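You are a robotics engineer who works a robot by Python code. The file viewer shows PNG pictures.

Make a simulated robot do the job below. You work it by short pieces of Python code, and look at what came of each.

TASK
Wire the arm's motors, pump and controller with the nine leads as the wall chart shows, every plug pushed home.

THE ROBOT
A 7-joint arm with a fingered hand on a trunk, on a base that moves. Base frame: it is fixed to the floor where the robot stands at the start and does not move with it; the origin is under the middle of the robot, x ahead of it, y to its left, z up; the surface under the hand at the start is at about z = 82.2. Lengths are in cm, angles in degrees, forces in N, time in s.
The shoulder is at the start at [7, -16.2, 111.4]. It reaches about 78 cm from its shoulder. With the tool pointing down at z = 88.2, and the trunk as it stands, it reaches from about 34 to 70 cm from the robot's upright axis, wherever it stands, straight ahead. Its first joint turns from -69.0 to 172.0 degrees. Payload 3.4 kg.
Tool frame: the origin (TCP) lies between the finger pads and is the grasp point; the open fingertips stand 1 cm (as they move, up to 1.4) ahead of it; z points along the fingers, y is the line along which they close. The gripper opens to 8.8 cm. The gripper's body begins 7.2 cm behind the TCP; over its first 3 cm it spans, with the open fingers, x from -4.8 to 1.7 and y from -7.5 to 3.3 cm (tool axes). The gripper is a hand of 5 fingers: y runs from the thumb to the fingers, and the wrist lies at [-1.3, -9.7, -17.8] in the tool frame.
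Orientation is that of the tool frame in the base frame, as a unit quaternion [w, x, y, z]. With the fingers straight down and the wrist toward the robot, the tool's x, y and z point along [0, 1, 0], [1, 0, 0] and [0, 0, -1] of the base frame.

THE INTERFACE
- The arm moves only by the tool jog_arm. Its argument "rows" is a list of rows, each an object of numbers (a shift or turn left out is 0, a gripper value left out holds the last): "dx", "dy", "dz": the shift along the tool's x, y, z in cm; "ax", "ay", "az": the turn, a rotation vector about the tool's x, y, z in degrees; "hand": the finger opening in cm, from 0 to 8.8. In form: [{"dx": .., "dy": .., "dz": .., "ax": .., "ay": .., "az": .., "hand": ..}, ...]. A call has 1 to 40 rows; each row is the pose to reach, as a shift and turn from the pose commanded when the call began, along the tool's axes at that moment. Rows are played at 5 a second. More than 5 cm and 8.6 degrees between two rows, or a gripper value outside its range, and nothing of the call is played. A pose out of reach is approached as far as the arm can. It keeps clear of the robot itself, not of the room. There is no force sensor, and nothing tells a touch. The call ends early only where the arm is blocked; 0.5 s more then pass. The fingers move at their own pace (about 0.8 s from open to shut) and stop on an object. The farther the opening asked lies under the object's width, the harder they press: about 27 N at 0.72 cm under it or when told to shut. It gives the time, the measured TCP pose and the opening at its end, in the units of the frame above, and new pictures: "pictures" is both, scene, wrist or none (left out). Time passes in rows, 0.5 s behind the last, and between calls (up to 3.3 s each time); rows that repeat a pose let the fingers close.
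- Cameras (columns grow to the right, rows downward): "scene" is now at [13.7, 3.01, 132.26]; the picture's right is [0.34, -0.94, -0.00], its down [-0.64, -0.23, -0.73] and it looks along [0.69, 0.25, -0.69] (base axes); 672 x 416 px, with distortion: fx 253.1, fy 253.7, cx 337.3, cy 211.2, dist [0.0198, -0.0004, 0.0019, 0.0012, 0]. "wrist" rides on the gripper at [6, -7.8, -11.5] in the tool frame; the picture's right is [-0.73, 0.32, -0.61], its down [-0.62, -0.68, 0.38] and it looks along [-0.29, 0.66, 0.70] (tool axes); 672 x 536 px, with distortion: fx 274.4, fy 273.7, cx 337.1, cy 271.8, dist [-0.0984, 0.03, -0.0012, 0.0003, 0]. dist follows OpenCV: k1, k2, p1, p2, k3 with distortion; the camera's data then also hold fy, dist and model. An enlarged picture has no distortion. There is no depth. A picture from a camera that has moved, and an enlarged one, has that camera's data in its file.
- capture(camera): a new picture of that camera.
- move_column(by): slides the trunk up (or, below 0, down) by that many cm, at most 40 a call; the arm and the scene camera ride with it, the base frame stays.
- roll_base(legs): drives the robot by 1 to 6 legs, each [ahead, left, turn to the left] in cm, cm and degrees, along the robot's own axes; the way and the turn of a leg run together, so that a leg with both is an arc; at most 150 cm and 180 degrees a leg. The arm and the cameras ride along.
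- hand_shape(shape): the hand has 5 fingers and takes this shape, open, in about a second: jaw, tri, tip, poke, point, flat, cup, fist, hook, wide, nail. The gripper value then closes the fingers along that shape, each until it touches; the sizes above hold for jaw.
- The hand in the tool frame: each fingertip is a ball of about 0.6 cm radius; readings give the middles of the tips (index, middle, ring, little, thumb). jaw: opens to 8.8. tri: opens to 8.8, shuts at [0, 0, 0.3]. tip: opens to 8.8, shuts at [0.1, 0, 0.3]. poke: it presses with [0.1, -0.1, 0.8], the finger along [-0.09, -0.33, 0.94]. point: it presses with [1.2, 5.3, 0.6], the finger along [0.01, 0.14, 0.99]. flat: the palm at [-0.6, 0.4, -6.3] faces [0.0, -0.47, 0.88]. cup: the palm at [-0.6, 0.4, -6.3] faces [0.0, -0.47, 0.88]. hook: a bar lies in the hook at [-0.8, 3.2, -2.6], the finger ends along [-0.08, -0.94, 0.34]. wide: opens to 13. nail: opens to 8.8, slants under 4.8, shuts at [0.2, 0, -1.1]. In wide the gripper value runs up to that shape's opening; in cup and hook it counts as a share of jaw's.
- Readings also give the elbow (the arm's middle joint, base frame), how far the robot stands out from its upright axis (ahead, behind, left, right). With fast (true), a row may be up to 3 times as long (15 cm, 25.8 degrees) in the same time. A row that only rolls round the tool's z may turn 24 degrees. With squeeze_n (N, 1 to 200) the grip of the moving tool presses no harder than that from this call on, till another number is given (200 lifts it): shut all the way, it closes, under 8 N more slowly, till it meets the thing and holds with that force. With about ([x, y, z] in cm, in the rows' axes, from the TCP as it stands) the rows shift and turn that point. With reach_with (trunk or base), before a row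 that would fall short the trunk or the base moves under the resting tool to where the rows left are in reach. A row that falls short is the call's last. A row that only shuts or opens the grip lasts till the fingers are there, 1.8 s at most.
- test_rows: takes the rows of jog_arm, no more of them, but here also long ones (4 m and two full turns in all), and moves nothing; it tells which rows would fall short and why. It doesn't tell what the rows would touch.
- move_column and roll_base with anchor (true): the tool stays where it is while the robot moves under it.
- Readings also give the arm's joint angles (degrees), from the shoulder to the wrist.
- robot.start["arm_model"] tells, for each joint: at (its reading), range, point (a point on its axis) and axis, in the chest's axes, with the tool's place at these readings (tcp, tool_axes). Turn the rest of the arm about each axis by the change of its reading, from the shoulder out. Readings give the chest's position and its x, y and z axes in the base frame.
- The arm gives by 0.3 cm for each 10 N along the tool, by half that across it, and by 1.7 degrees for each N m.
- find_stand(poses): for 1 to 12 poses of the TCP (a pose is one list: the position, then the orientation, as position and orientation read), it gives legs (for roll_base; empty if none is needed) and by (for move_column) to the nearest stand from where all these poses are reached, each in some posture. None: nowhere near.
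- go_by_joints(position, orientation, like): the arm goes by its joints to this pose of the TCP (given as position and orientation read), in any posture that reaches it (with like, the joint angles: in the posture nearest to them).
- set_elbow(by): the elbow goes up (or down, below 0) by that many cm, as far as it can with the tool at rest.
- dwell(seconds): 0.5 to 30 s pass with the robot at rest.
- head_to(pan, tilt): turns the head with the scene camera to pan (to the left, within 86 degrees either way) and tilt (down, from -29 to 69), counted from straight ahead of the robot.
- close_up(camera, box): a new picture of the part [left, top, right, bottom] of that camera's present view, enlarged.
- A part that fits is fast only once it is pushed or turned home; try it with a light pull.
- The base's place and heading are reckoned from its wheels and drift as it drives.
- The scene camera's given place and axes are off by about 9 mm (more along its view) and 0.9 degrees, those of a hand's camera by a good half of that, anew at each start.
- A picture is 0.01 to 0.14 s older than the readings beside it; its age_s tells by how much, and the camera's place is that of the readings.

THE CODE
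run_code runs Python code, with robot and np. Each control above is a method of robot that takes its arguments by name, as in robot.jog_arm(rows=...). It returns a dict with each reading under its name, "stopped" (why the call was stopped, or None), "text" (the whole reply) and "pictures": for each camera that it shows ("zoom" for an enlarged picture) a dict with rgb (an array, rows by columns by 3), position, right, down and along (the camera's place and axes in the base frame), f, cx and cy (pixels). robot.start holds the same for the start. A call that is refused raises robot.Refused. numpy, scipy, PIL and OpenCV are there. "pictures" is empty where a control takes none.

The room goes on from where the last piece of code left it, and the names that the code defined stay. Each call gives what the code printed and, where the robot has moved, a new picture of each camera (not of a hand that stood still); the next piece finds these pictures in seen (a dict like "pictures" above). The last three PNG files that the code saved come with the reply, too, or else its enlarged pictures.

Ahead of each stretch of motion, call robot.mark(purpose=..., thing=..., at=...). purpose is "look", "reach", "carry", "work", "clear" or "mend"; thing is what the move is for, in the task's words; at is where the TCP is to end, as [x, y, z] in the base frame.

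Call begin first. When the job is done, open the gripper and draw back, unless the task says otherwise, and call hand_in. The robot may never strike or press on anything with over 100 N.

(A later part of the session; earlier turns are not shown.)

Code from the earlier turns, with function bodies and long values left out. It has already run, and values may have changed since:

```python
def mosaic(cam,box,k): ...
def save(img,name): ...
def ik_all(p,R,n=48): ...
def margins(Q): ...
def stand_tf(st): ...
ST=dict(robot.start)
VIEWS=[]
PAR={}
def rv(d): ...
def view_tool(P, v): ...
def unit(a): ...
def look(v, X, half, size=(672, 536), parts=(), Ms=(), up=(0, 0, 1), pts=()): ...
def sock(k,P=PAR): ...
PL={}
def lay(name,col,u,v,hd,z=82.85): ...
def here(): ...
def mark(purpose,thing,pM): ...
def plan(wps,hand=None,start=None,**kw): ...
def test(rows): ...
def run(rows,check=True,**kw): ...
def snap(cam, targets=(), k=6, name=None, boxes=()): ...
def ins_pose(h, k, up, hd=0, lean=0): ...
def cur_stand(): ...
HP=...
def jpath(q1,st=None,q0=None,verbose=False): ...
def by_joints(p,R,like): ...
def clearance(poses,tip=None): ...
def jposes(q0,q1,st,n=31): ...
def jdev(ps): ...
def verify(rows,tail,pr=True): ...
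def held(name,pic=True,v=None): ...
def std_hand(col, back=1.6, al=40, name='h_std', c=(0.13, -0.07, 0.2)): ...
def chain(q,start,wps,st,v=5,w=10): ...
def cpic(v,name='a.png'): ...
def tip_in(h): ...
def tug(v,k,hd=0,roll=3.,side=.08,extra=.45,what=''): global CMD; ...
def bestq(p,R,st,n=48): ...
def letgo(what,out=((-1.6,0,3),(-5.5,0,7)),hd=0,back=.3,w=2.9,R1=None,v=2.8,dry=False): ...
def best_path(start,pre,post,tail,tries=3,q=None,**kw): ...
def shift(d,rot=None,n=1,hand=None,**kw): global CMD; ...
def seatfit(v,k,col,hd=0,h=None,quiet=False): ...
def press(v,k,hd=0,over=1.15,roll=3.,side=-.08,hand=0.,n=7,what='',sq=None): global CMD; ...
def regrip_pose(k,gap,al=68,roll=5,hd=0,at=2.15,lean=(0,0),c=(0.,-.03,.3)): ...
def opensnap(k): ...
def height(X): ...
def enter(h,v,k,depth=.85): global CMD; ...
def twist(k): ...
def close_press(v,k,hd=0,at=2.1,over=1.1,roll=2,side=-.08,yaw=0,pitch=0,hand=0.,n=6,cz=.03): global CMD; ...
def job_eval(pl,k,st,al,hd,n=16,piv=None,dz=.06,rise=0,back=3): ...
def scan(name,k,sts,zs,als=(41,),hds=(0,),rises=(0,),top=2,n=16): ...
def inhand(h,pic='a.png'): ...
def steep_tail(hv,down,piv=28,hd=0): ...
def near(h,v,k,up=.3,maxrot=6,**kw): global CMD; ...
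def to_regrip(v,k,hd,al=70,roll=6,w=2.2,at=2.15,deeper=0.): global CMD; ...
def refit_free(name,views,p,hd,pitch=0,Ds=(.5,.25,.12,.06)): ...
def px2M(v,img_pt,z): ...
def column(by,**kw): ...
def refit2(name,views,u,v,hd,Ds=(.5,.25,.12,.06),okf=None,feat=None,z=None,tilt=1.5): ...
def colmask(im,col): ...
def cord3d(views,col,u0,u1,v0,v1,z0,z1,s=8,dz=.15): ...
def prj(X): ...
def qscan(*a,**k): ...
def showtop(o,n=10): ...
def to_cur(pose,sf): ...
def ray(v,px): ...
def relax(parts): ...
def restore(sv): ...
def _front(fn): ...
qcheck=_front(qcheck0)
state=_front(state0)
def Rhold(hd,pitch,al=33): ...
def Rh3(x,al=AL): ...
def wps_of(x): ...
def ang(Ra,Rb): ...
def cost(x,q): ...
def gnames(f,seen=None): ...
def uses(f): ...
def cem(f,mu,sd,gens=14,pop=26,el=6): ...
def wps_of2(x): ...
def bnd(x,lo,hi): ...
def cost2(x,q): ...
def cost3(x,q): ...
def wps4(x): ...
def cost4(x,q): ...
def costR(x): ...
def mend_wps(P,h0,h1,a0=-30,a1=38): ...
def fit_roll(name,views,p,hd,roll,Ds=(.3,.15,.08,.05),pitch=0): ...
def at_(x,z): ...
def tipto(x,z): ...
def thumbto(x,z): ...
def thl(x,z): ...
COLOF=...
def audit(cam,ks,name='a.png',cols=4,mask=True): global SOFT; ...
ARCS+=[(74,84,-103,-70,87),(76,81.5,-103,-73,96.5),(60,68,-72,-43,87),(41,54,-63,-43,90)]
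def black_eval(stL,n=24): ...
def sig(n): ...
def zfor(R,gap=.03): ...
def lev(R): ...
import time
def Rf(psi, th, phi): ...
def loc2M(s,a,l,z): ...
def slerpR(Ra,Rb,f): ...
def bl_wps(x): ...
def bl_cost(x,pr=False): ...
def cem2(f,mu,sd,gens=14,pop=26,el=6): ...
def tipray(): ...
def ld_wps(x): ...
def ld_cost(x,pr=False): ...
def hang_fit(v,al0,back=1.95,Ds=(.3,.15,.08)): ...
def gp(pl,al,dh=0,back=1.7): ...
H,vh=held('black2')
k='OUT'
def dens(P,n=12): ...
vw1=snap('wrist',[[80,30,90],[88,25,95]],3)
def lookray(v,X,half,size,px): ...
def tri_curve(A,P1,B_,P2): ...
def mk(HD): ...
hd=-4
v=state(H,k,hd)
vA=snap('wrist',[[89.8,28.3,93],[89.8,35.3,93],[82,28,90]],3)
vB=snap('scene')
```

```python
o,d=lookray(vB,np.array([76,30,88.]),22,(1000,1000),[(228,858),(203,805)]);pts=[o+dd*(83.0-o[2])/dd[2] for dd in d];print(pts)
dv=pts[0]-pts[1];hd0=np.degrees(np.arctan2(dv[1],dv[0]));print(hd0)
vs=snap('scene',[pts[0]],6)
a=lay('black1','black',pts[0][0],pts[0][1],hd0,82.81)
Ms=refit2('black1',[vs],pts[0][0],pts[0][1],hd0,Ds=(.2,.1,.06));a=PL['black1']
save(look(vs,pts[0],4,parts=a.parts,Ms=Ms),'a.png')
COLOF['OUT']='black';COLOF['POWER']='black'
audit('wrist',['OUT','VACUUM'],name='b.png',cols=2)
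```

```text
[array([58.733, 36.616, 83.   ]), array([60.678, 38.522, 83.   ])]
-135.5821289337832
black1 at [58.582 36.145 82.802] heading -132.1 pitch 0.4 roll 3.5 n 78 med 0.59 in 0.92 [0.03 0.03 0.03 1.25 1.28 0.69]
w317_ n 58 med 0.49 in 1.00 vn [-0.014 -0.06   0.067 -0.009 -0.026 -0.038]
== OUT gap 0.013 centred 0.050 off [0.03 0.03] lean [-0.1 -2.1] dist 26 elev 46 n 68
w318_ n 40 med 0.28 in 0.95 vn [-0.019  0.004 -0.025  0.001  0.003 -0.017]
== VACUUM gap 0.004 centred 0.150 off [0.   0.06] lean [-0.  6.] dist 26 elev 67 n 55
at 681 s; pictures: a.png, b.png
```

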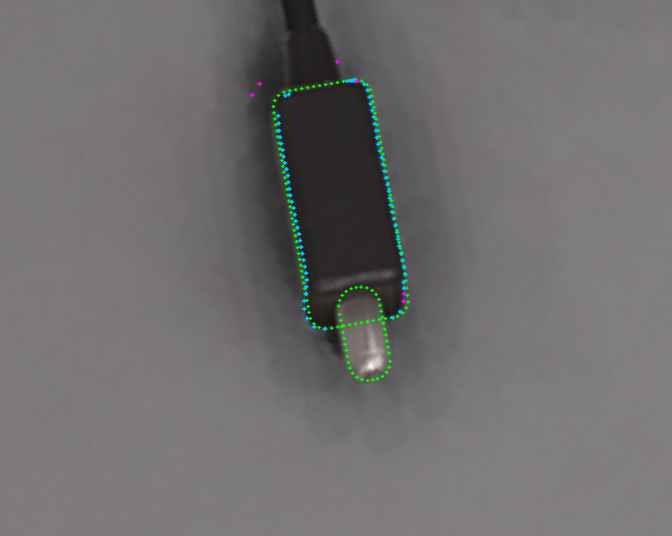

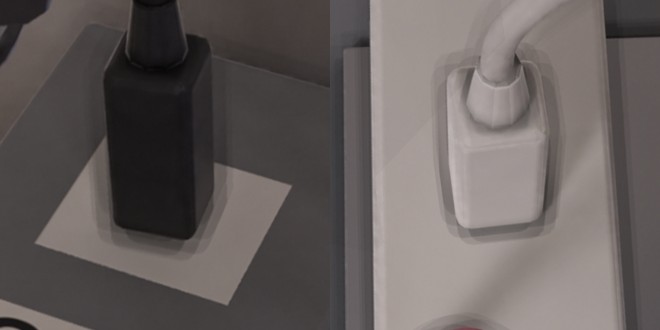

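```python
A_=(vA,np.array([87,29,93.]),10,(900,700));B_s=(vB,np.array([76,30,88.]),22,(1000,1000))
print(ray(vA,(336,208))[0])
BKc=tri_curve(A_,[(160,130),(190,85),(250,110),(310,165),(370,225),(415,295),(445,370),(480,445),(525,515),(600,590)],B_s,[(500,97),(520,108),(542,135),(570,180),(590,225),(597,270),(610,320),(640,372),(667,425),(673,480),(660,540),(620,582)]);print(BKc.round(1))
WH=tri_curve(A_,[(545,183),(505,222),(486,265),(487,320),(497,400),(508,470),(512,540),(505,610)],B_s,[(728,148),(700,155),(660,182),(628,205),(617,235),(615,290),(610,350),(604,420),(612,460),(640,495)]);print(WH.round(1))
for vv_ in VIEWS[-14:]:print(vv_['name'],vv_['cam'],ray(vv_,(336,208))[0].round(1))
```

```text
[ 73.26   28.009 109.89 ]
[[ 64.5  24.  117.    0. ]
 [ 59.5  22.6 120.    0. ]
 [ 98.1  36.1  90.8   0. ]
 [104.9  36.2  82.8   0. ]
 [ 97.7  32.5  86.4   0. ]
 [ 94.6  30.7  86.4   0. ]
 [ 92.5  29.6  85.3   0. ]
 [118.2  28.8  42.6   0. ]
 [ 99.3  25.9  64.5   0. ]
 [ 84.8  24.9  86.2   0. ]]
[[94.1 26.9 91.8  0. ]
 [93.4 27.9 91.   0. ]
 [91.  28.4 91.6  0. ]
 [89.2 28.2 91.5  0. ]
 [87.5 27.9 90.5  0.1]
 [85.8 27.5 90.1  0. ]
 [85.  27.3 88.2  0. ]
 [90.  27.  73.2  0. ]]
w305_ wrist [75.8 29.  97.3]
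w306_ wrist [75.8 29.  97.4]
w307_ wrist [75.7 29.1 95.2]
w308_ wrist [75.6 29.1 94.3]
w309_ wrist [75.5 29.3 94. ]
w310_ wrist [75.5 29.  93.4]
w311_ wrist [ 79.5  27.3 101.6]
w312_ wrist [ 79.8  26.8 101.2]
w313_ wrist [ 80.   27.2 101.9]
w314_ wrist [ 73.3  28.  109.9]
s315_ scene [ 32.6  17.2 149.8]
s316_ scene [ 32.6  17.2 149.8]
w317_ wrist [ 73.3  28.  109.9]
w318_ wrist [ 73.3  28.  109.9]
at 681 s; pictures: none, as the robot has not moved
```

```python
VN={v_['name']:v_ for v_ in VIEWS}
w307=VN['w307_'];w313=VN['w313_']
i1=look(w307,np.array([88,28,93.]),7,size=(700,700));i2=look(w313,np.array([88,28,93.]),7,size=(700,700))
save(np.hstack([i1,i2]),'a.png')
```

```text
at 681 s; pictures: a.png
```

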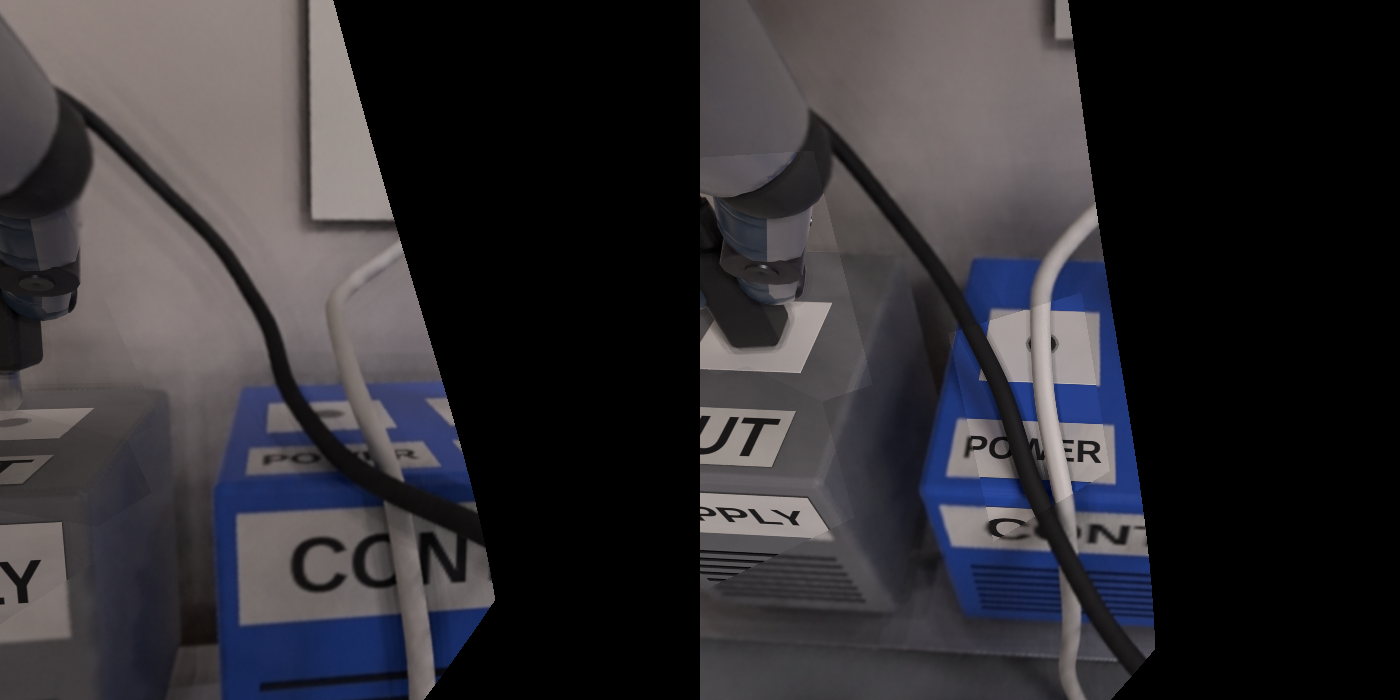

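```python
X_=np.array([88,28,93.]);A7=(w307,X_,7,(700,700));A13=(w313,X_,7,(700,700));Aw=(vw1,np.array([82,28,90.]),14,(900,700))
wpoly=[(606,135),(598,148),(570,175),(530,198),(497,213),(487,235),(486,280),(484,350),(482,420),(480,450)]
print(tri_curve(A7,[(395,250),(365,272),(342,290),(334,312),(345,360),(365,420),(388,470),(405,560),(418,680)],Aw,wpoly).round(1))
print(tri_curve(A13,[(392,215),(360,247),(342,290),(340,350),(347,420),(362,500),(370,600)],Aw,wpoly).round(1))
```

```text
[[91.4 26.6 94.9  0. ]
 [90.7 27.4 94.4  0. ]
 [89.8 28.  94.1  0. ]
 [88.9 28.3 93.7  0. ]
 [87.5 28.1 92.9  0. ]
 [86.3 27.9 92.   0. ]
 [85.2 27.6 91.5  0. ]
 [84.3 27.5 90.4  0.1]
 [83.8 27.4 88.8  0. ]]
[[90.6 27.4 94.4  0. ]
 [89.9 28.  94.1  0. ]
 [89.  28.3 93.7  0. ]
 [87.7 28.2 93.3  0. ]
 [86.4 27.9 92.8  0. ]
 [84.7 27.5 93.1  0. ]
 [83.6 27.2 91.9  0. ]]
at 681 s; pictures: none, as the robot has not moved
```

```python
cs=cur_stand();q=np.array(ST['joint angles'],float)
for dz in (0,-6,-12):
  st_=cs[:3]+(cs[3]+dz,)
  for dh,al in ((0,33),(-10,33),(-18,33),(-10,38)):
    g,Rg=gp(a,al,dh,back=1.9);Hs=std_hand('black',back=1.9,al=al-3);hv=ins_pose(Hs,'POWER',1.6,-5,lean=1);tail=steep_tail(hv,4.1,30,-5)
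    print(dz,dh,al,bestq(g,Rg,st_,n=24),bestq(*hv,st_,n=16),bestq(*tail[5],st_,n=16))
```

```text
0 0 33 (0, [56, 20, -110, 20, 151, -81, -92]) (46, [15, 66, -43, 91, -18, -34, 27]) (54, [27, 68, -53, 74, 65, -11, -26])
0 -10 33 (14, [62, 27, -128, 37, -9, 66, 91]) (46, [15, 66, -43, 91, -18, -34, 27]) (54, [27, 68, -53, 74, 65, -11, -26])
0 -18 33 (21, [58, 34, -112, 46, -22, 59, 100]) (46, [15, 66, -43, 91, -18, -34, 27]) (54, [27, 68, -53, 74, 65, -11, -26])
0 -10 38 (-99, None) (49, [16, 67, -43, 90, -8, -31, 22]) (50, [31, 68, -56, 71, 95, -14, -52])
-6 0 33 (13, [73, 31, -130, 52, -17, 68, 94]) (43, [11, 71, -33, 100, -4, -38, 15]) (50, [24, 74, -44, 84, 63, -19, -22])
-6 -10 33 (19, [67, 39, -114, 59, -29, 62, 105]) (43, [11, 71, -33, 100, -4, -38, 15]) (50, [24, 74, -44, 84, 63, -19, -22])
-6 -18 33 (27, [68, 43, -115, 65, -26, 54, 109]) (43, [11, 71, -33, 100, -4, -38, 15]) (50, [24, 74, -44, 84, 63, -19, -22])
-6 -10 38 (13, [72, 33, -130, 51, -10, 67, 98]) (44, [13, 72, -33, 99, 6, -36, 10]) (51, [30, 74, -49, 81, 83, -21, -37])
-12 0 33 (14, [84, 37, -133, 66, -18, 65, 100]) (32, [8, 75, -22, 107, 9, -42, 5]) (39, [23, 79, -36, 91, 67, -27, -22])
-12 -10 33 (20, [77, 46, -117, 72, -30, 60, 113]) (32, [8, 75, -22, 107, 9, -42, 5]) (39, [23, 79, -36, 91, 67, -27, -22])
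-12 -18 33 (28, [78, 49, -118, 77, -28, 53, 116]) (32, [8, 75, -22, 107, 9, -42, 5]) (39, [23, 79, -36, 91, 67, -27, -22])
-12 -10 38 (14, [75, 43, -116, 66, -27, 66, 113]) (34, [10, 76, -23, 106, 18, -41, 1]) (41, [31, 79, -44, 87, 81, -28, -32])
at 681 s; pictures: none, as the robot has not moved
```

```python
s=here()
for dz in (-5,-8,-11):
  st_=cs[:3]+(cs[3]+dz,)
  for dh,al in ((-3,30),(-6,30),(-6,33),(-8,35)):
    g,Rg=gp(a,al,dh,back=1.9);hp=g+[0,0,3.4]+Rg@np.array([-.3,-.3,0])
    s_=(s[0]+[0,0,0],s[1])
    Qa,qa,_,_=chain(q,(s[0]+[0,0,dz],s[1]),[s_],st_,v=3,w=6)
    wp=[(np.array([70,37,100.]),slerpR(s[1],Rg,.5)),(hp+[1,0,4],slerpR(s[1],Rg,.9)),(hp,Rg),(g,Rg)]
    Q,qq,ix,ps=chain(Qa[-1],s_,wp,st_,v=3,w=6)
    print(dz,dh,al,bestq(g,Rg,st_,n=24),'|',qq[ix].round(),Q[-1].round(),clearance(ps[:ix[1]]).min().round(1))
```

```text
-5 -3 30 (17, [67, 37, -113, 56, -32, 64, 101]) | [16.  3. -2. -0.] [ 44.  36. -60.  56. -74.  81. 115.] 7.7
-5 -6 30 (19, [67, 38, -113, 58, -31, 61, 102]) | [17.  5.  0.  2.] [ 42.  37. -59.  58. -74.  79. 117.] 7.7
-5 -6 33 (16, [72, 33, -130, 53, -13, 63, 95]) | [15.  3. -3. -1.] [ 44.  35. -59.  53. -73.  82. 116.] 7.7
-5 -8 35 (16, [71, 33, -130, 51, -12, 65, 96]) | [15.  3. -3. -2.] [ 44.  34. -59.  51. -72.  83. 117.] 7.7
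-8 -3 30 (18, [71, 40, -114, 64, -33, 63, 105]) | [12.  1. -3. -2.] [ 44.  39. -58.  64. -74.  83. 120.] 7.7
-8 -6 30 (20, [71, 42, -115, 66, -32, 60, 106]) | [13.  3. -1.  1.] [ 43.  40. -58.  66. -74.  80. 122.] 7.7
-8 -6 33 (16, [70, 40, -114, 61, -31, 64, 106]) | [12.  1. -4. -2.] [ 44.  38. -58.  61. -73.  83. 122.] 7.7
-8 -8 35 (15, [70, 40, -114, 60, -29, 65, 107]) | [12.  1. -4. -3.] [ 44.  38. -57.  60. -72.  84. 123.] 7.7
-11 -3 30 (18, [76, 43, -115, 70, -34, 63, 109]) | [ 8. -1. -5. -3.] [ 45.  42. -57.  70. -73.  84. 125.] 7.7
-11 -6 30 (21, [76, 45, -116, 72, -33, 60, 110]) | [ 9.  1. -2. -1.] [ 44.  43. -56.  72. -73.  82. 127.] 7.7
-11 -6 33 (17, [75, 43, -115, 68, -31, 64, 110]) | [ 8. -1. -5. -3.] [ 45.  41. -56.  68. -72.  84. 127.] 7.7
-11 -8 35 (16, [75, 43, -116, 66, -29, 65, 111]) | [ 8. -1. -5. -4.] [ 45.  41. -56.  66. -71.  85. 128.] 7.7
at 681 s; pictures: none, as the robot has not moved
```

```python
g,Rg=gp(a,33,-9,back=1.9);hp=g+[0,0,3.4]+Rg@np.array([-.3,-.3,0]);hp5=hp+[0,0,5]
m,q1=bestq(hp5,Rg,cs,n=48);print(m,q1)
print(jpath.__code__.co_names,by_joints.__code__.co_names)
Rs_,o_=stand_tf(cs);Qall,Eall=ik_all(Rs_.T@(hp5-o_),Rs_.T@Rg,48)
ok=(margins(Qall)>12)&(Qall[:,5]>0)&(abs(Qall[:,4])<100)
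for q1 in Qall[ok][::2]:
    ps=jposes(q,q1,cs);Q,qq,ix,_=chain(q1,(hp,Rg),[(g,Rg)],cs[:3]+(cs[3]-5,),v=2,w=6)
    print(q1.round(),margins(q1[None]).round(),'clear',clearance(ps)[:-3].min().round(1),'dev',np.round(jdev(ps),1),qq.min().round())
```

```text
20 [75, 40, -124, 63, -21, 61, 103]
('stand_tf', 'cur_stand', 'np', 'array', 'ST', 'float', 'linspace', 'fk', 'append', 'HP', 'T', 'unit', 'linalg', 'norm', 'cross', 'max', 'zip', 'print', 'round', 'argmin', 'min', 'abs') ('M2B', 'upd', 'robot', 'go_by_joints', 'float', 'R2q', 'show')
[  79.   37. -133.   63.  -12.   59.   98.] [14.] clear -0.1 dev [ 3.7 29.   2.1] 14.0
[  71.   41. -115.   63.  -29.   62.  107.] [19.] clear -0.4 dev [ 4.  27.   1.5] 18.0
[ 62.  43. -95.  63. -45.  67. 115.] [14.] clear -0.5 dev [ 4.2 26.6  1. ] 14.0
at 681 s; pictures: none, as the robot has not moved
```

```python
for up in (5,9,12):
    hp5=hp+[0,0,up];Qall,Eall=ik_all(Rs_.T@(hp5-o_),Rs_.T@Rg,48);ok=(margins(Qall)>10)&(Qall[:,5]>0)&(abs(Qall[:,4])<100)
    q1=Qall[ok][abs(Qall[ok][:,2]+113).argmin()];ps=jposes(q,q1,cs);print(up,q1.round(),clearance(ps)[::3].round(1),[p_[0].round().tolist() for p_ in ps[::6]])
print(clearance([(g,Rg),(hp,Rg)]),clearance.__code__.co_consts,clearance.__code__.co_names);print(HP.round(1))
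```

```text
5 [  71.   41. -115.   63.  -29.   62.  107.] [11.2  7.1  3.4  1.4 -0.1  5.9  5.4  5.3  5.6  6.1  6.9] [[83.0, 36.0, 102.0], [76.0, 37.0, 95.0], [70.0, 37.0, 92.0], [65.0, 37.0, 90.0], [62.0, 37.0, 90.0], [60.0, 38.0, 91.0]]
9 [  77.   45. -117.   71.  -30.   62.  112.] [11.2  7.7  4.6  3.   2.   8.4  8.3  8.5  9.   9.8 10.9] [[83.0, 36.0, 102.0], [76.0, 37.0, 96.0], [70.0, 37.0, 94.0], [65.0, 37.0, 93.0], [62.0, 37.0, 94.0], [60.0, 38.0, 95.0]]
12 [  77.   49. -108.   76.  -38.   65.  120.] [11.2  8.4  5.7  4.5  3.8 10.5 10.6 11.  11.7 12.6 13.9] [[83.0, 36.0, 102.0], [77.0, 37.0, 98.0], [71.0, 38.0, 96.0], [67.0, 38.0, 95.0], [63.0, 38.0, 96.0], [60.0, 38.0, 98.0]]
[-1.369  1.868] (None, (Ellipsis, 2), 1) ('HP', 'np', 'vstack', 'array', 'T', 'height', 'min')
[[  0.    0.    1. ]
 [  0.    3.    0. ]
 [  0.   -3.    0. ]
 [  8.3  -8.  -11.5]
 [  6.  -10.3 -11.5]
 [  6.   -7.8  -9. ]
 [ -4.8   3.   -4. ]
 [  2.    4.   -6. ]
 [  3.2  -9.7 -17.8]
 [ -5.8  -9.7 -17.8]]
at 681 s; pictures: none, as the robot has not moved
```

```python
hp5=hp+[0,0,5]
t=time.time();bp=best_path(s,[],[(hp5,Rg)],[(hp5-[0,0,.5],Rg)],tries=3,tip=None);print(time.time()-t)
rows=plan(bp[4],v=3.2,w=7);print(len(rows));verify(rows,[])
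```

```text
21.4 2 4.9 [ 46.  41. -63.  63. -68.  79. 123.] [[74.0, 36.0, 99.0], [68.0, 37.0, 95.0], [60.0, 38.0, 91.0]]
21.9 1 5.1 [ 45.  41. -60.  63. -70.  80. 123.] [[74.0, 38.0, 97.0], [67.0, 37.0, 94.0], [60.0, 38.0, 91.0]]
19.4 7 3.9 [ 52.  43. -76.  63. -59.  74. 120.] [[74.0, 38.0, 97.0], [66.0, 41.0, 96.0], [60.0, 38.0, 91.0]]
37.322166442871094
16
   [  38.   70.  -50.   92. -111.   33.  165.]
   [ 19.  68. -41.  92. -67.  16. 115.]
   [ 31.  65. -53.  94. -79.  27. 135.]
   [ 43.  57. -60.  89. -83.  48. 146.]
   [ 45.  48. -62.  74. -71.  68. 131.]
   [ 46.  41. -63.  63. -68.  79. 123.]
end [ 46.  41. -63.  63. -68.  79. 123.] margin 2.0 max step 14.0
every row is in reach
at 681 s; pictures: scene, wrist
```

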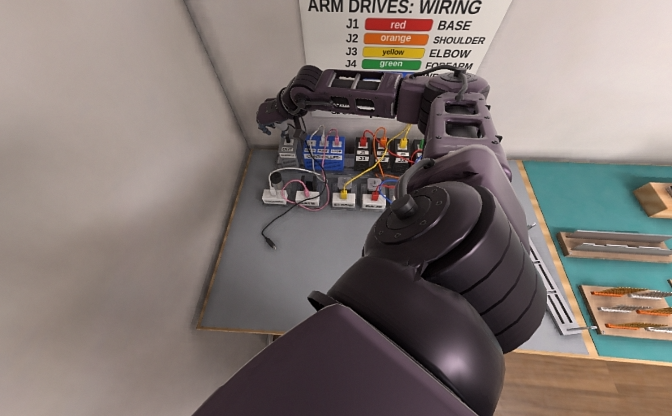

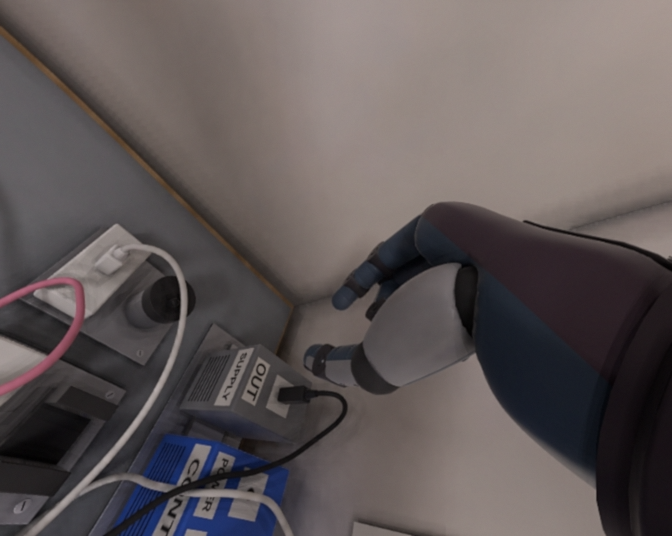

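```python
hp5=hp+[0,0,10];Qall,Eall=ik_all(Rs_.T@(hp5-o_),Rs_.T@Rg,48);ok=(margins(Qall)>10)&(Qall[:,5]>0)&(abs(Qall[:,4])<100)
q1=Qall[ok][abs(Qall[ok][:,2]+112).argmin()];ps=jposes(q,q1,cs);print(q1.round(),clearance(ps).min())
mark('reach','black lead plug',g)
by_joints(hp5,Rg,q1.tolist())
print(clearance([(hp5-[0,0,7],Rg),(g,Rg)]),[(g+Rg@x).round(1).tolist() for x in HP[3:]])
vw=snap('wrist',[g],4);vs=snap('scene');vs['pics']+=mosaic('scene',[230,110,380,270],4);save(look(vs,np.array([68,36,90.]),18,size=(800,800)),'a.png')
```

```text
[  74.   48. -107.   73.  -38.   64.  118.] 2.499251044390064
t 683.0 M [60.373 37.682 96.43 ] w 2.29 q [73.1, 47.7, -105.8, 73.0, -38.9, 64.7, 118.3] chest z 131.38 tips [-0.05, 1.8, 0.41] [0.04, -1.93, 0.33]
[ 4.868 -1.369] [[64.5, 31.1, 97.3], [67.4, 30.5, 96.1], [64.8, 31.6, 94.0], [62.9, 44.0, 83.9], [58.7, 41.9, 89.3], [71.5, 34.6, 99.8], [77.4, 39.3, 94.9]]
at 683 s; pictures: scene, wrist, a.png
```

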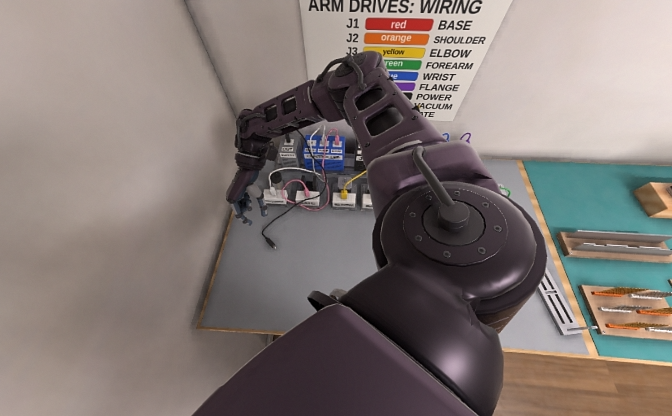

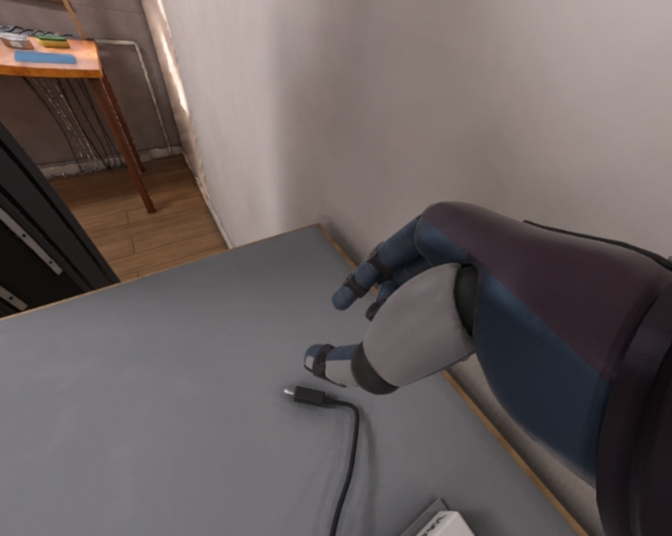

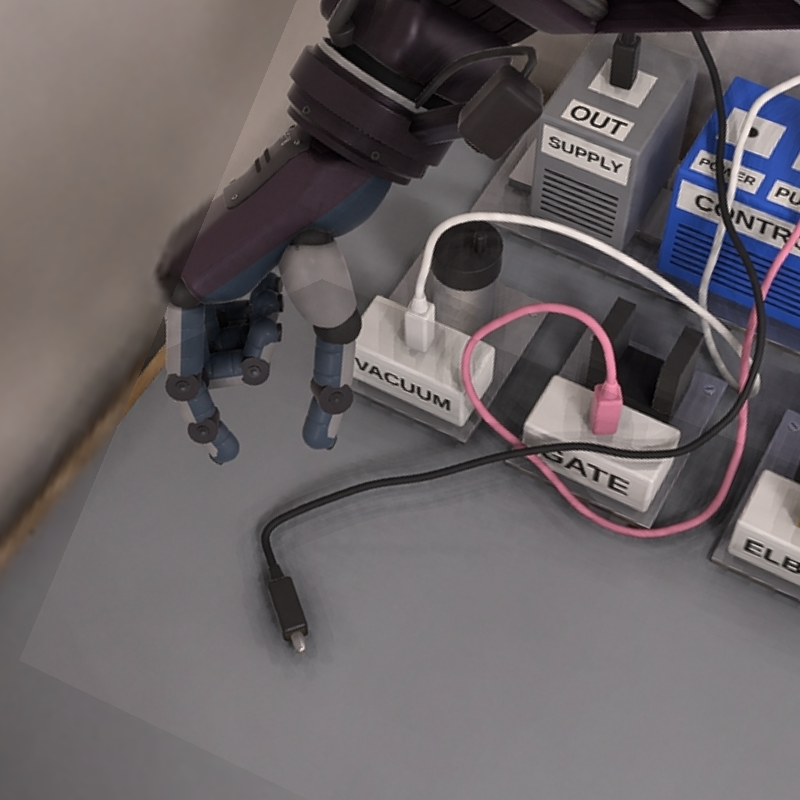

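```python
Ms=refit2('black1',[vw],58.58,36.15,-132,Ds=(.2,.1,.06));a=PL['black1']
column(-7)
va=snap('wrist',[g],5);Ms=refit2('black1',[va],*a.local()[0][:2],a.heading(),Ds=(.15,.08,.05));a=PL['black1']
save(look(va,g,3.5,parts=a.parts,Ms=Ms),'a.png');print(cur_stand())
```

```text
black1 at [58.578 36.176 82.799] heading -131.7 pitch -0.5 roll -0.7 n 85 med 0.15 in 0.95 [0.01 0.01 0.03 1.2  1.04 0.54]
t 684.5 M [60.419 37.793 89.38 ] w 2.29 q [73.1, 47.6, -105.9, 72.8, -38.9, 64.7, 118.2] chest z 124.49 tips [-0.05, 1.8, 0.41] [0.04, -1.93, 0.33]
black1 at [58.624 36.228 82.803] heading -132.0 pitch -0.8 roll -0.6 n 55 med 0.47 in 0.84 [0.01 0.01 0.03 1.06 1.13 0.54]
(np.float64(22.34972043670764), np.float64(12.757935154336936), np.float64(55.18860056213366), np.float64(124.49))
at 684 s; pictures: scene, wrist, a.png
```

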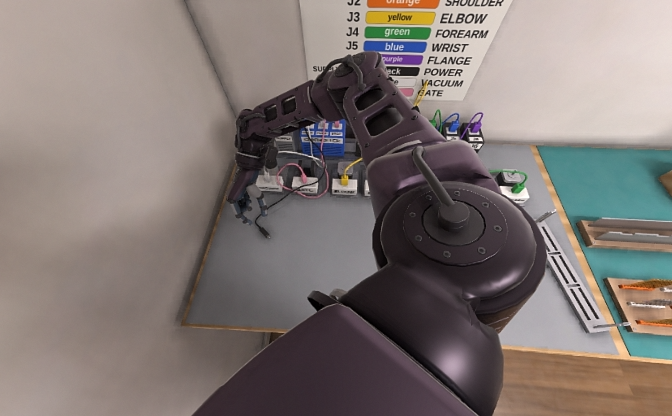

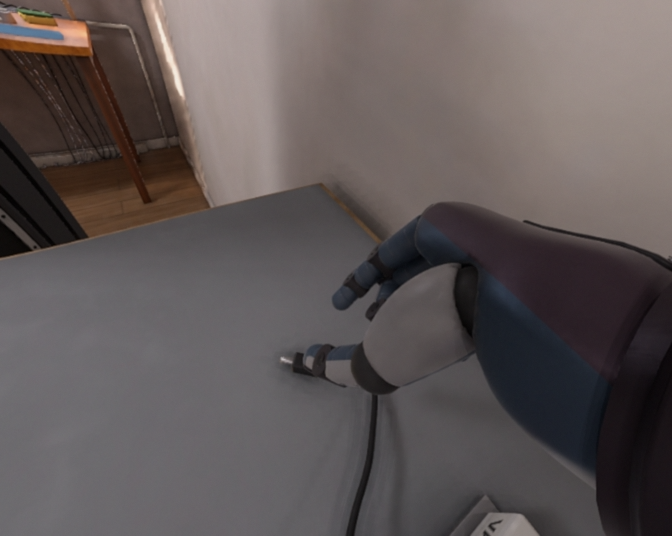

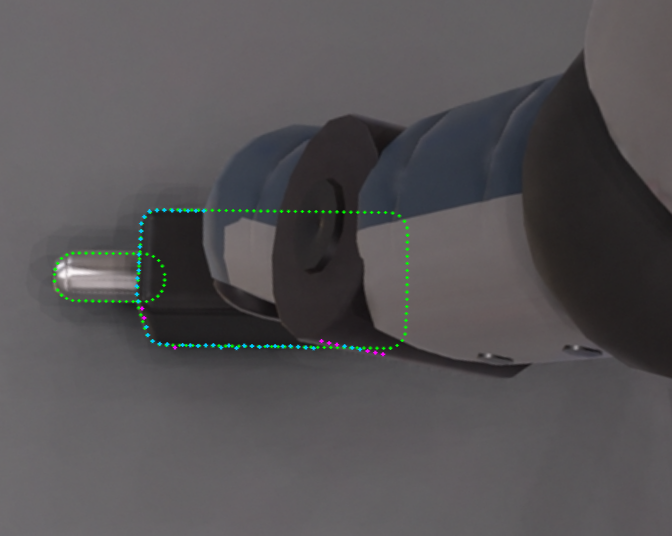

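```python
cs=cur_stand();q=np.array(ST['joint angles'],float)
g,Rg=gp(a,32,-6,back=1.8);g[2]=83.08;s=view_tool(PAR,va)
Q,qq,ix,ps=chain(q,s,[(g,Rg)],cs,v=2,w=6);print(qq.round(),Q[-1].round())
rows=plan([(g+[0,0,2.0],Rg),(g,Rg)],start=s,v=1.5,blend=.5,hand=(2.9,0,.3))
rows.append(dict(rows[-1]));rows.append(dict(rows[-1],hand=.5));print([x.get('hand') for x in rows]);run(rows,squeeze_n=17);CMD=(g,Rg)
H,vh=held('black1')
```

```text
[16. 16. 16. 16. 15.] [  65.   40. -105.   60.  -38.   66.  108.]
[2.58, 2.87, 2.9, 2.9, 2.9, 2.9, 2.9, 2.9, 0.5]
t 687.2 M [60.008 37.556 83.09 ] w 1.56 q [65.2, 40.7, -105.0, 60.9, -38.7, 65.4, 108.9] chest z 124.49 tips [0.13, 0.9, 0.18] [0.14, -1.06, 0.09]
in hand: pinch [ 0.19  -0.177  0.324] tip [ 2.308 -0.35   1.761] axis [ 0.826 -0.067  0.56 ] alpha 34.2 wide [-0.037 -0.997 -0.066] sd [0.029 0.046 0.076 1.848 1.007 1.384]
w322_ n 43 med 0.94 in 0.70 vn [0. 0. 0. 0. 0. 0.]
at 687 s; pictures: scene, wrist, a.png
```

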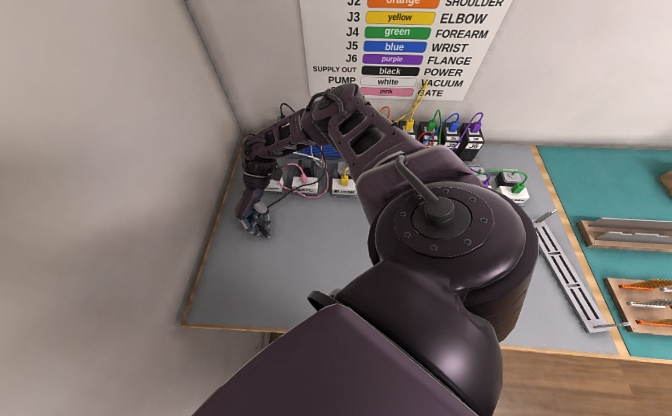

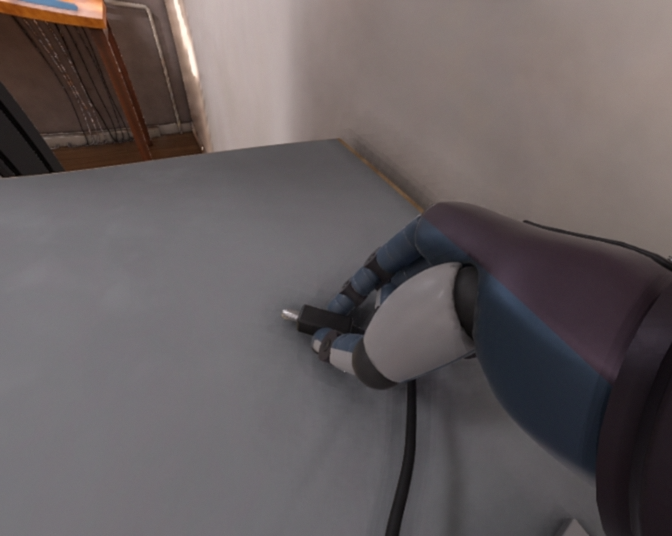

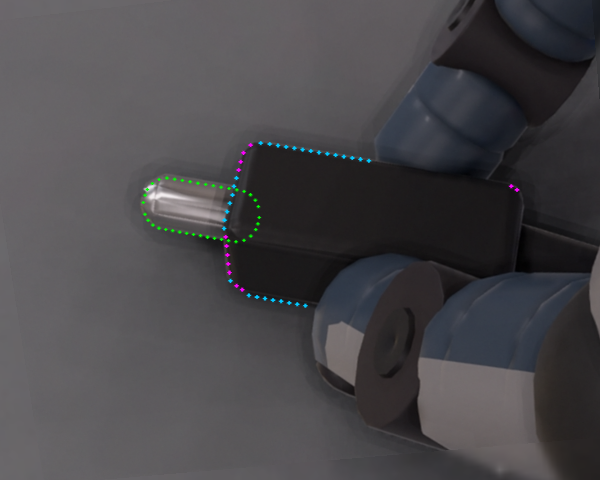

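```python
k='POWER';s=here();q=np.array(ST['joint angles'],float);cs=cur_stand()
ARCS0=list(ARCS)
out=[]
for HD in (-6,2):
    hv0=ins_pose(H,k,2.6,HD,lean=3);hv=(hv0[0]+[1.4,1.2,0],hv0[1]);hv1=ins_pose(H,k,1.6,HD,lean=1);tail=[hv1]+list(steep_tail(hv1,4.1,30,HD))
    lift=(s[0]+[.5,-.5,4.5],s[1]);pre=(hv[0]+[-2,.5,4],hv[1])
    bp=best_path(s,[lift],[pre,hv],tail,tip=tip_in(H),nins=2,tries=2);out.append((HD,hv,tail,bp))
    Q,qq,ix,ps=chain(q,s,list(bp[4])+tail,cs,v=3,w=6);print(HD,qq[ix].round(),Q[ix[len(bp[4])-1]].round(),Q[-3].round())
```

```text
18.4 16 3.7 [ 32.  76. -54.  96.   3. -31.  23.] [[61.0, 37.0, 88.0], [67.0, 27.0, 96.0], [80.0, 30.0, 100.0], [89.0, 30.0, 101.0], [91.0, 30.0, 97.0]]
21.8 17 4.0 [ 40.  78. -65.  96.   1. -31.  28.] [[61.0, 37.0, 88.0], [69.0, 28.0, 99.0], [84.0, 32.0, 103.0], [89.0, 30.0, 101.0], [91.0, 30.0, 97.0]]
-6 [15. 38.  8. 39. 45. 44. 46. 45. 50. 46. 37. 42. 46. 40.] [ 48.  78. -75.  96.  -1. -31.  32.] [  76.   82. -101.   92.   67.  -17.   -9.]
19.5 17 3.7 [  2.  59.  -3.  94.  38. -29. -39.] [[61.0, 37.0, 88.0], [67.0, 39.0, 98.0], [77.0, 39.0, 104.0], [89.0, 30.0, 101.0], [91.0, 30.0, 97.0]]
21.8 12 3.7 [ 16.  75. -35.  94.  15. -20.   4.] [[61.0, 37.0, 88.0], [64.0, 30.0, 92.0], [71.0, 26.0, 100.0], [89.0, 30.0, 101.0], [91.0, 30.0, 97.0]]
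2 [15. 41. 37. 38. 34. 30. 26. 35. 43. 47. 45. 43. 46. 43.] [  3.  63.  -8.  94.  35. -27. -32.] [ 14.  76. -24.  88.  87. -31. -47.]
at 687 s; pictures: none, as the robot has not moved
```

```python
HD=-3;hv0=ins_pose(H,k,2.6,HD,lean=3);hv=(hv0[0]+[1.4,1.2,0],hv0[1]);hv1=ins_pose(H,k,1.6,HD,lean=1);tail=[hv1]+list(steep_tail(hv1,4.1,30,HD))
wp=list(out[1][3][4][:3])+[(hv[0]+[-2,.5,4],hv[1]),hv]
Q,qq,ix,ps=chain(q,s,wp+tail,cs,v=3,w=6);print(qq[ix].round(),Q[ix].round(),clearance(ps[2:ix[3]],tip_in(H)).round(1))
rows=plan(wp,v=3.0,w=7);print(len(rows));verify(rows,tail,pr=False)
```

```text
[15. 41. 37. 29. 25. 22. 19. 26. 32. 37. 39. 37. 44. 41.] [[  71.   46. -106.   69.  -40.   66.  114.]
 [  79.   71.  -97.  102.  -54.   40.   93.]
 [   3.   66.  -22.   99.   31.   26.  -26.]
 [   2.   58.    1.  104.   28.  -43.  -27.]
 [   3.   56.   -2.   95.   28.  -35.  -31.]
 [  -3.   54.    2.   99.   23.  -34.  -29.]
 [  -3.   51.    1.   96.   21.  -30.  -30.]
 [  -1.   57.   -3.   94.   33.  -31.  -29.]
 [   2.   62.   -7.   92.   46.  -31.  -31.]
 [   6.   65.  -11.   88.   61.  -32.  -37.]
 [  11.   66.  -13.   83.   75.  -36.  -45.]
 [  11.   64.  -14.   81.   75.  -35.  -47.]
 [   7.   70.  -11.   90.   72.  -37.  -36.]
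 [  -2.   77.   -5.  103.   66.  -37.  -20.]] [ 3.   4.2  5.3  6.3  7.1  8.1  9.   9.9 10.9 11.9 12.3 12.7 13.2  9.2  9.7 10.1  8.9  9.4  6.   5.4  4.9  5.3 10.6 10.2 12.1 12.7  7.6  7.3  6.7]
27
end [  3.  59.  -5.  95.  27. -33. -26.] margin 15.0 max step 12.0
every row is in reach
at 687 s; pictures: scene, wrist
```

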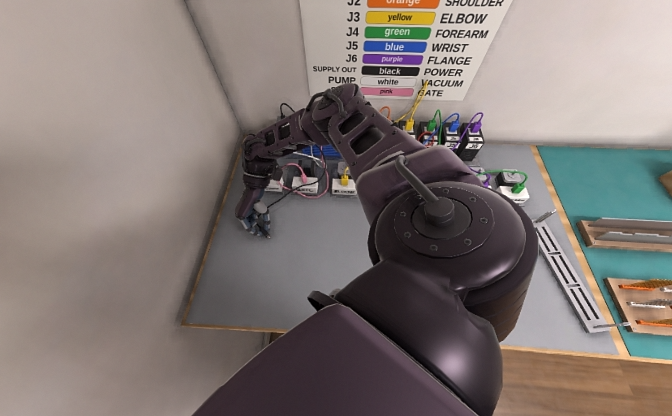

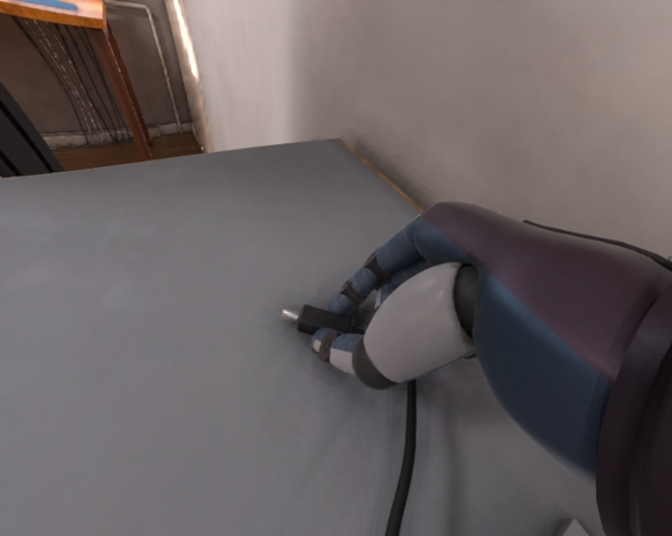

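```python
mark('carry','black lead plug to POWER',hv[0])
r=run(rows);CMD=hv
v=qcheck(H,k);cpic(v)
save(look(v,np.array([90,29,94.]),6,size=(800,800)),'b.png')
```

```text
t 693.2 M [91.157 29.588 96.77 ] w 0.68 q [3.1, 56.2, -2.0, 95.8, 28.5, -35.2, -30.9] chest z 124.52 tips [0.05, 0.88, 0.31] [-0.06, -1.02, 0.21]
w323_ n 116 med 0.41 in 0.97 vn [-0.036 -0.014  0.02  -0.003  0.018 -0.032]
good 75 of 77 alpha 32.6 fingers at [-1.87  0.03  0.27] w 0.68
tip - POWER [1.628 1.191 2.583] lean (tip towards u,v) deg [-4.7 -1. ] twist 0.7
at 693 s; pictures: scene, wrist, a.png, b.png
```

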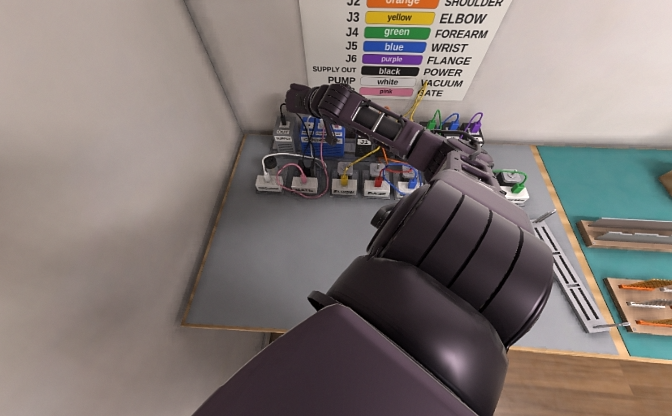

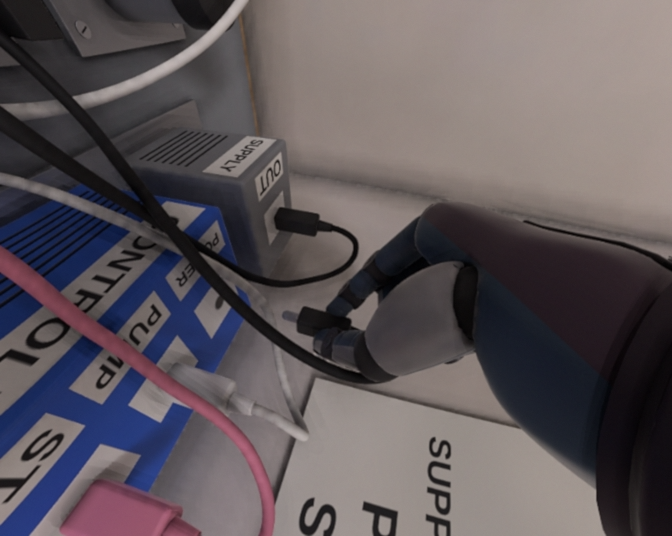

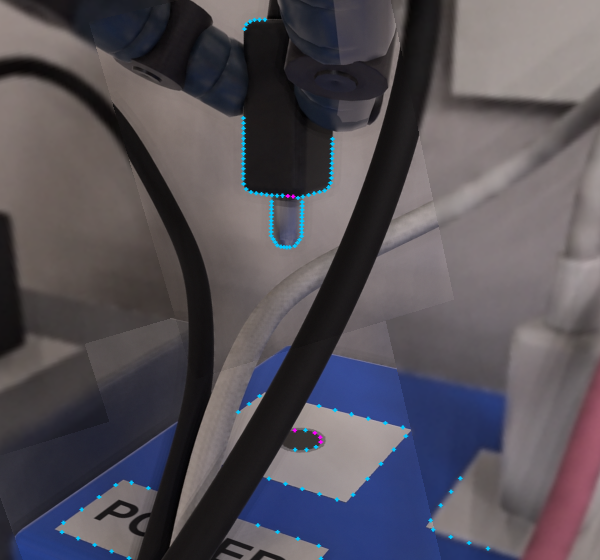

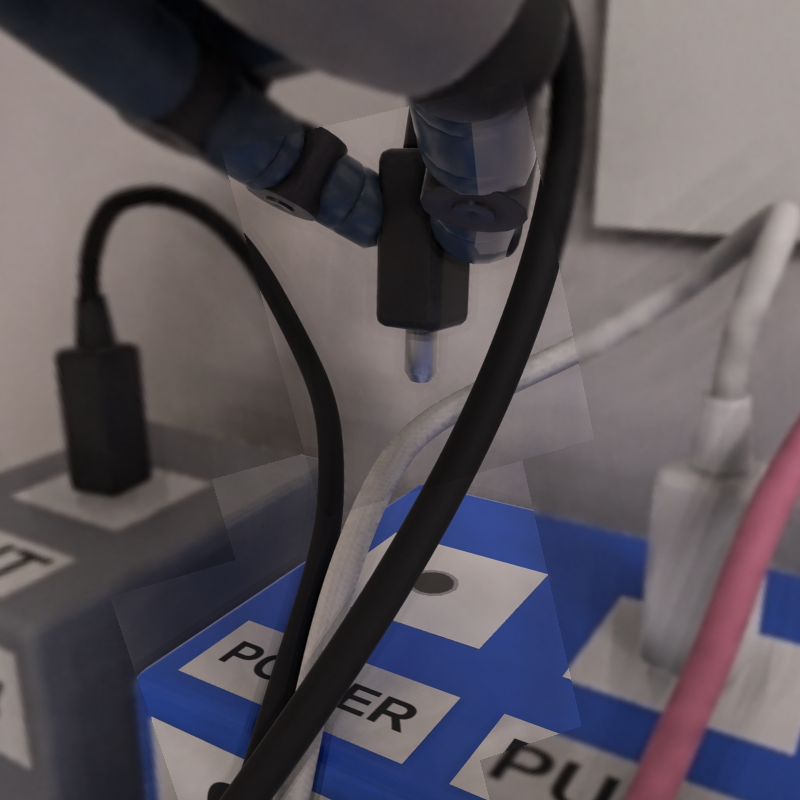

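```python
W3=np.array([(91.4,26.6,94.9),(90.6,27.4,94.4),(89.85,28,94.1),(89,28.3,93.7),(87.6,28.15,93.1),(86.3,27.9,92.3),(85,27.6,91.5)])
X_=np.array([89,28,94.]);save(look(v,X_,7,size=(800,800),pts=list(W3)),'a.png');print(ray(v,(336,208))[0])
vs=snap('scene');vs['pics']+=mosaic('scene',[255,95,365,205],5);save(look(vs,np.array([83,28,91.]),13,size=(800,800),pts=list(W3)),'b.png')
```

```text
[78.301 21.877 98.46 ]
at 693 s; pictures: a.png, b.png
```

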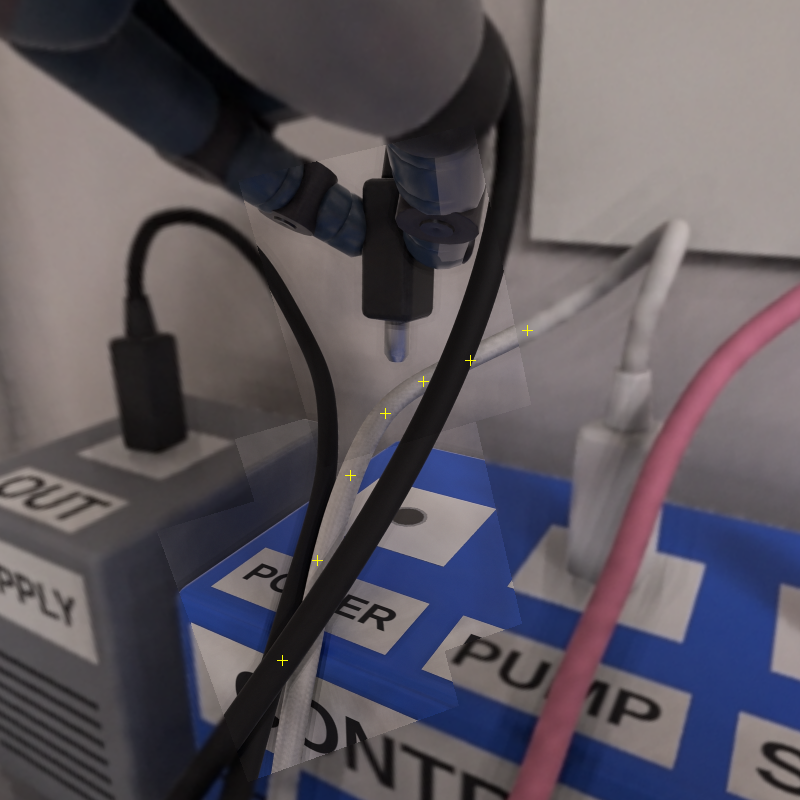

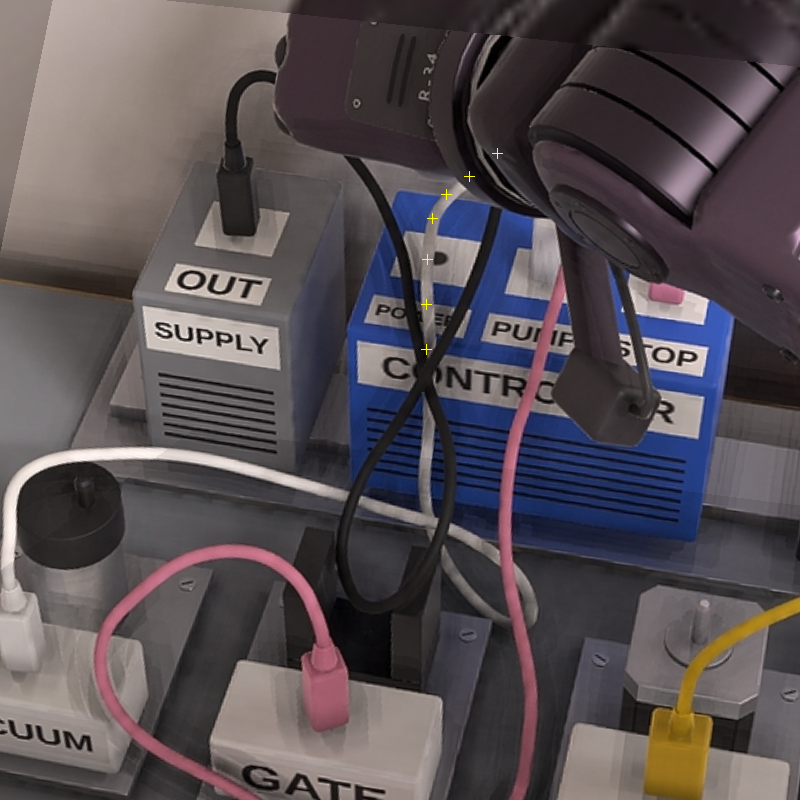

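```python
sT=view_tool(PAR,v);tipl=np.array(tip_in(H));tipM=sT[0]+sT[1]@tipl;S_=np.array(sock('POWER')[0]) if isinstance(sock('POWER'),tuple) else np.array(sock('POWER'))
print(tipM,S_)
ax=sT[1]@H.local()[1][:,0];want=unit(np.array([-np.tan(np.radians(1.0)),0,-1.]));rr=np.cross(ax,want);Rn=rv(np.degrees(rr))@sT[1];print(np.degrees(rr).round(1))
def at_tip(d,R): return (S_+np.array(d)-R@tipl,R)
wp=[at_tip([1.5,1.1,.55],Rn),at_tip([0.0,0.0,.42],Rn)]
rows=plan(wp,start=sT,v=.9,w=3,blend=.35);print(len(rows),test(rows))
```

```text
[91.425 29.493 93.812] [89.797 28.302 91.23 ]
[ 1.  -3.7 -0. ]
7 every row is in reach
at 693 s; pictures: scene, wrist
```

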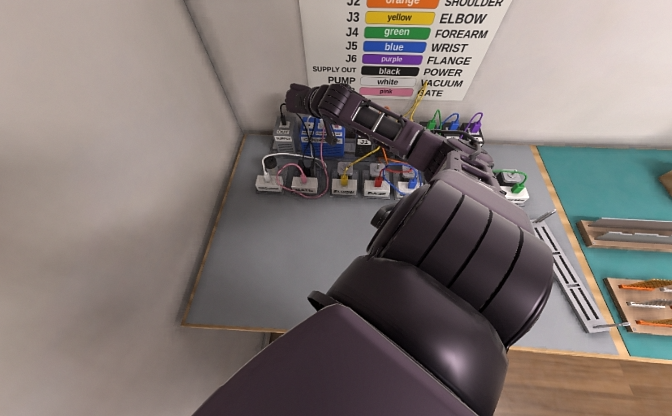

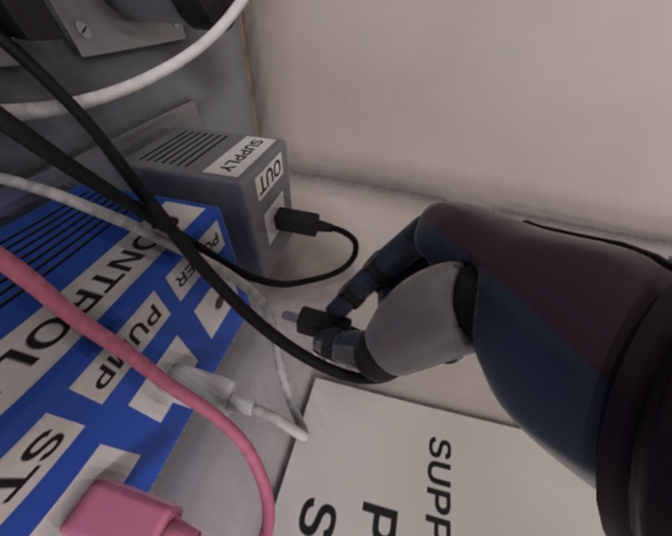

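```python
r=run(rows);CMD=wp[-1]
v=qcheck(H,k);cpic(v)
save(look(v,np.array([89.5,28,93.5]),5,size=(800,800)),'b.png')
```

```text
t 695.0 M [89.253 28.483 94.76 ] w 0.61 q [-4.9, 50.5, 3.6, 99.2, 19.0, -31.2, -29.6] chest z 124.52 tips [0.05, 1.03, 0.4] [-0.02, -1.04, 0.35]
w325_ n 100 med 0.36 in 0.94 vn [-0.021 -0.06  -0.026  0.019  0.055 -0.02 ]
good 31 of 46 alpha 28.2 fingers at [-1.83 -0.    0.26] w 0.61
tip - POWER [-0.163  0.055  0.414] lean (tip towards u,v) deg [-5.2 -0.4] twist -3.7
at 695 s; pictures: scene, wrist, a.png, b.png
```

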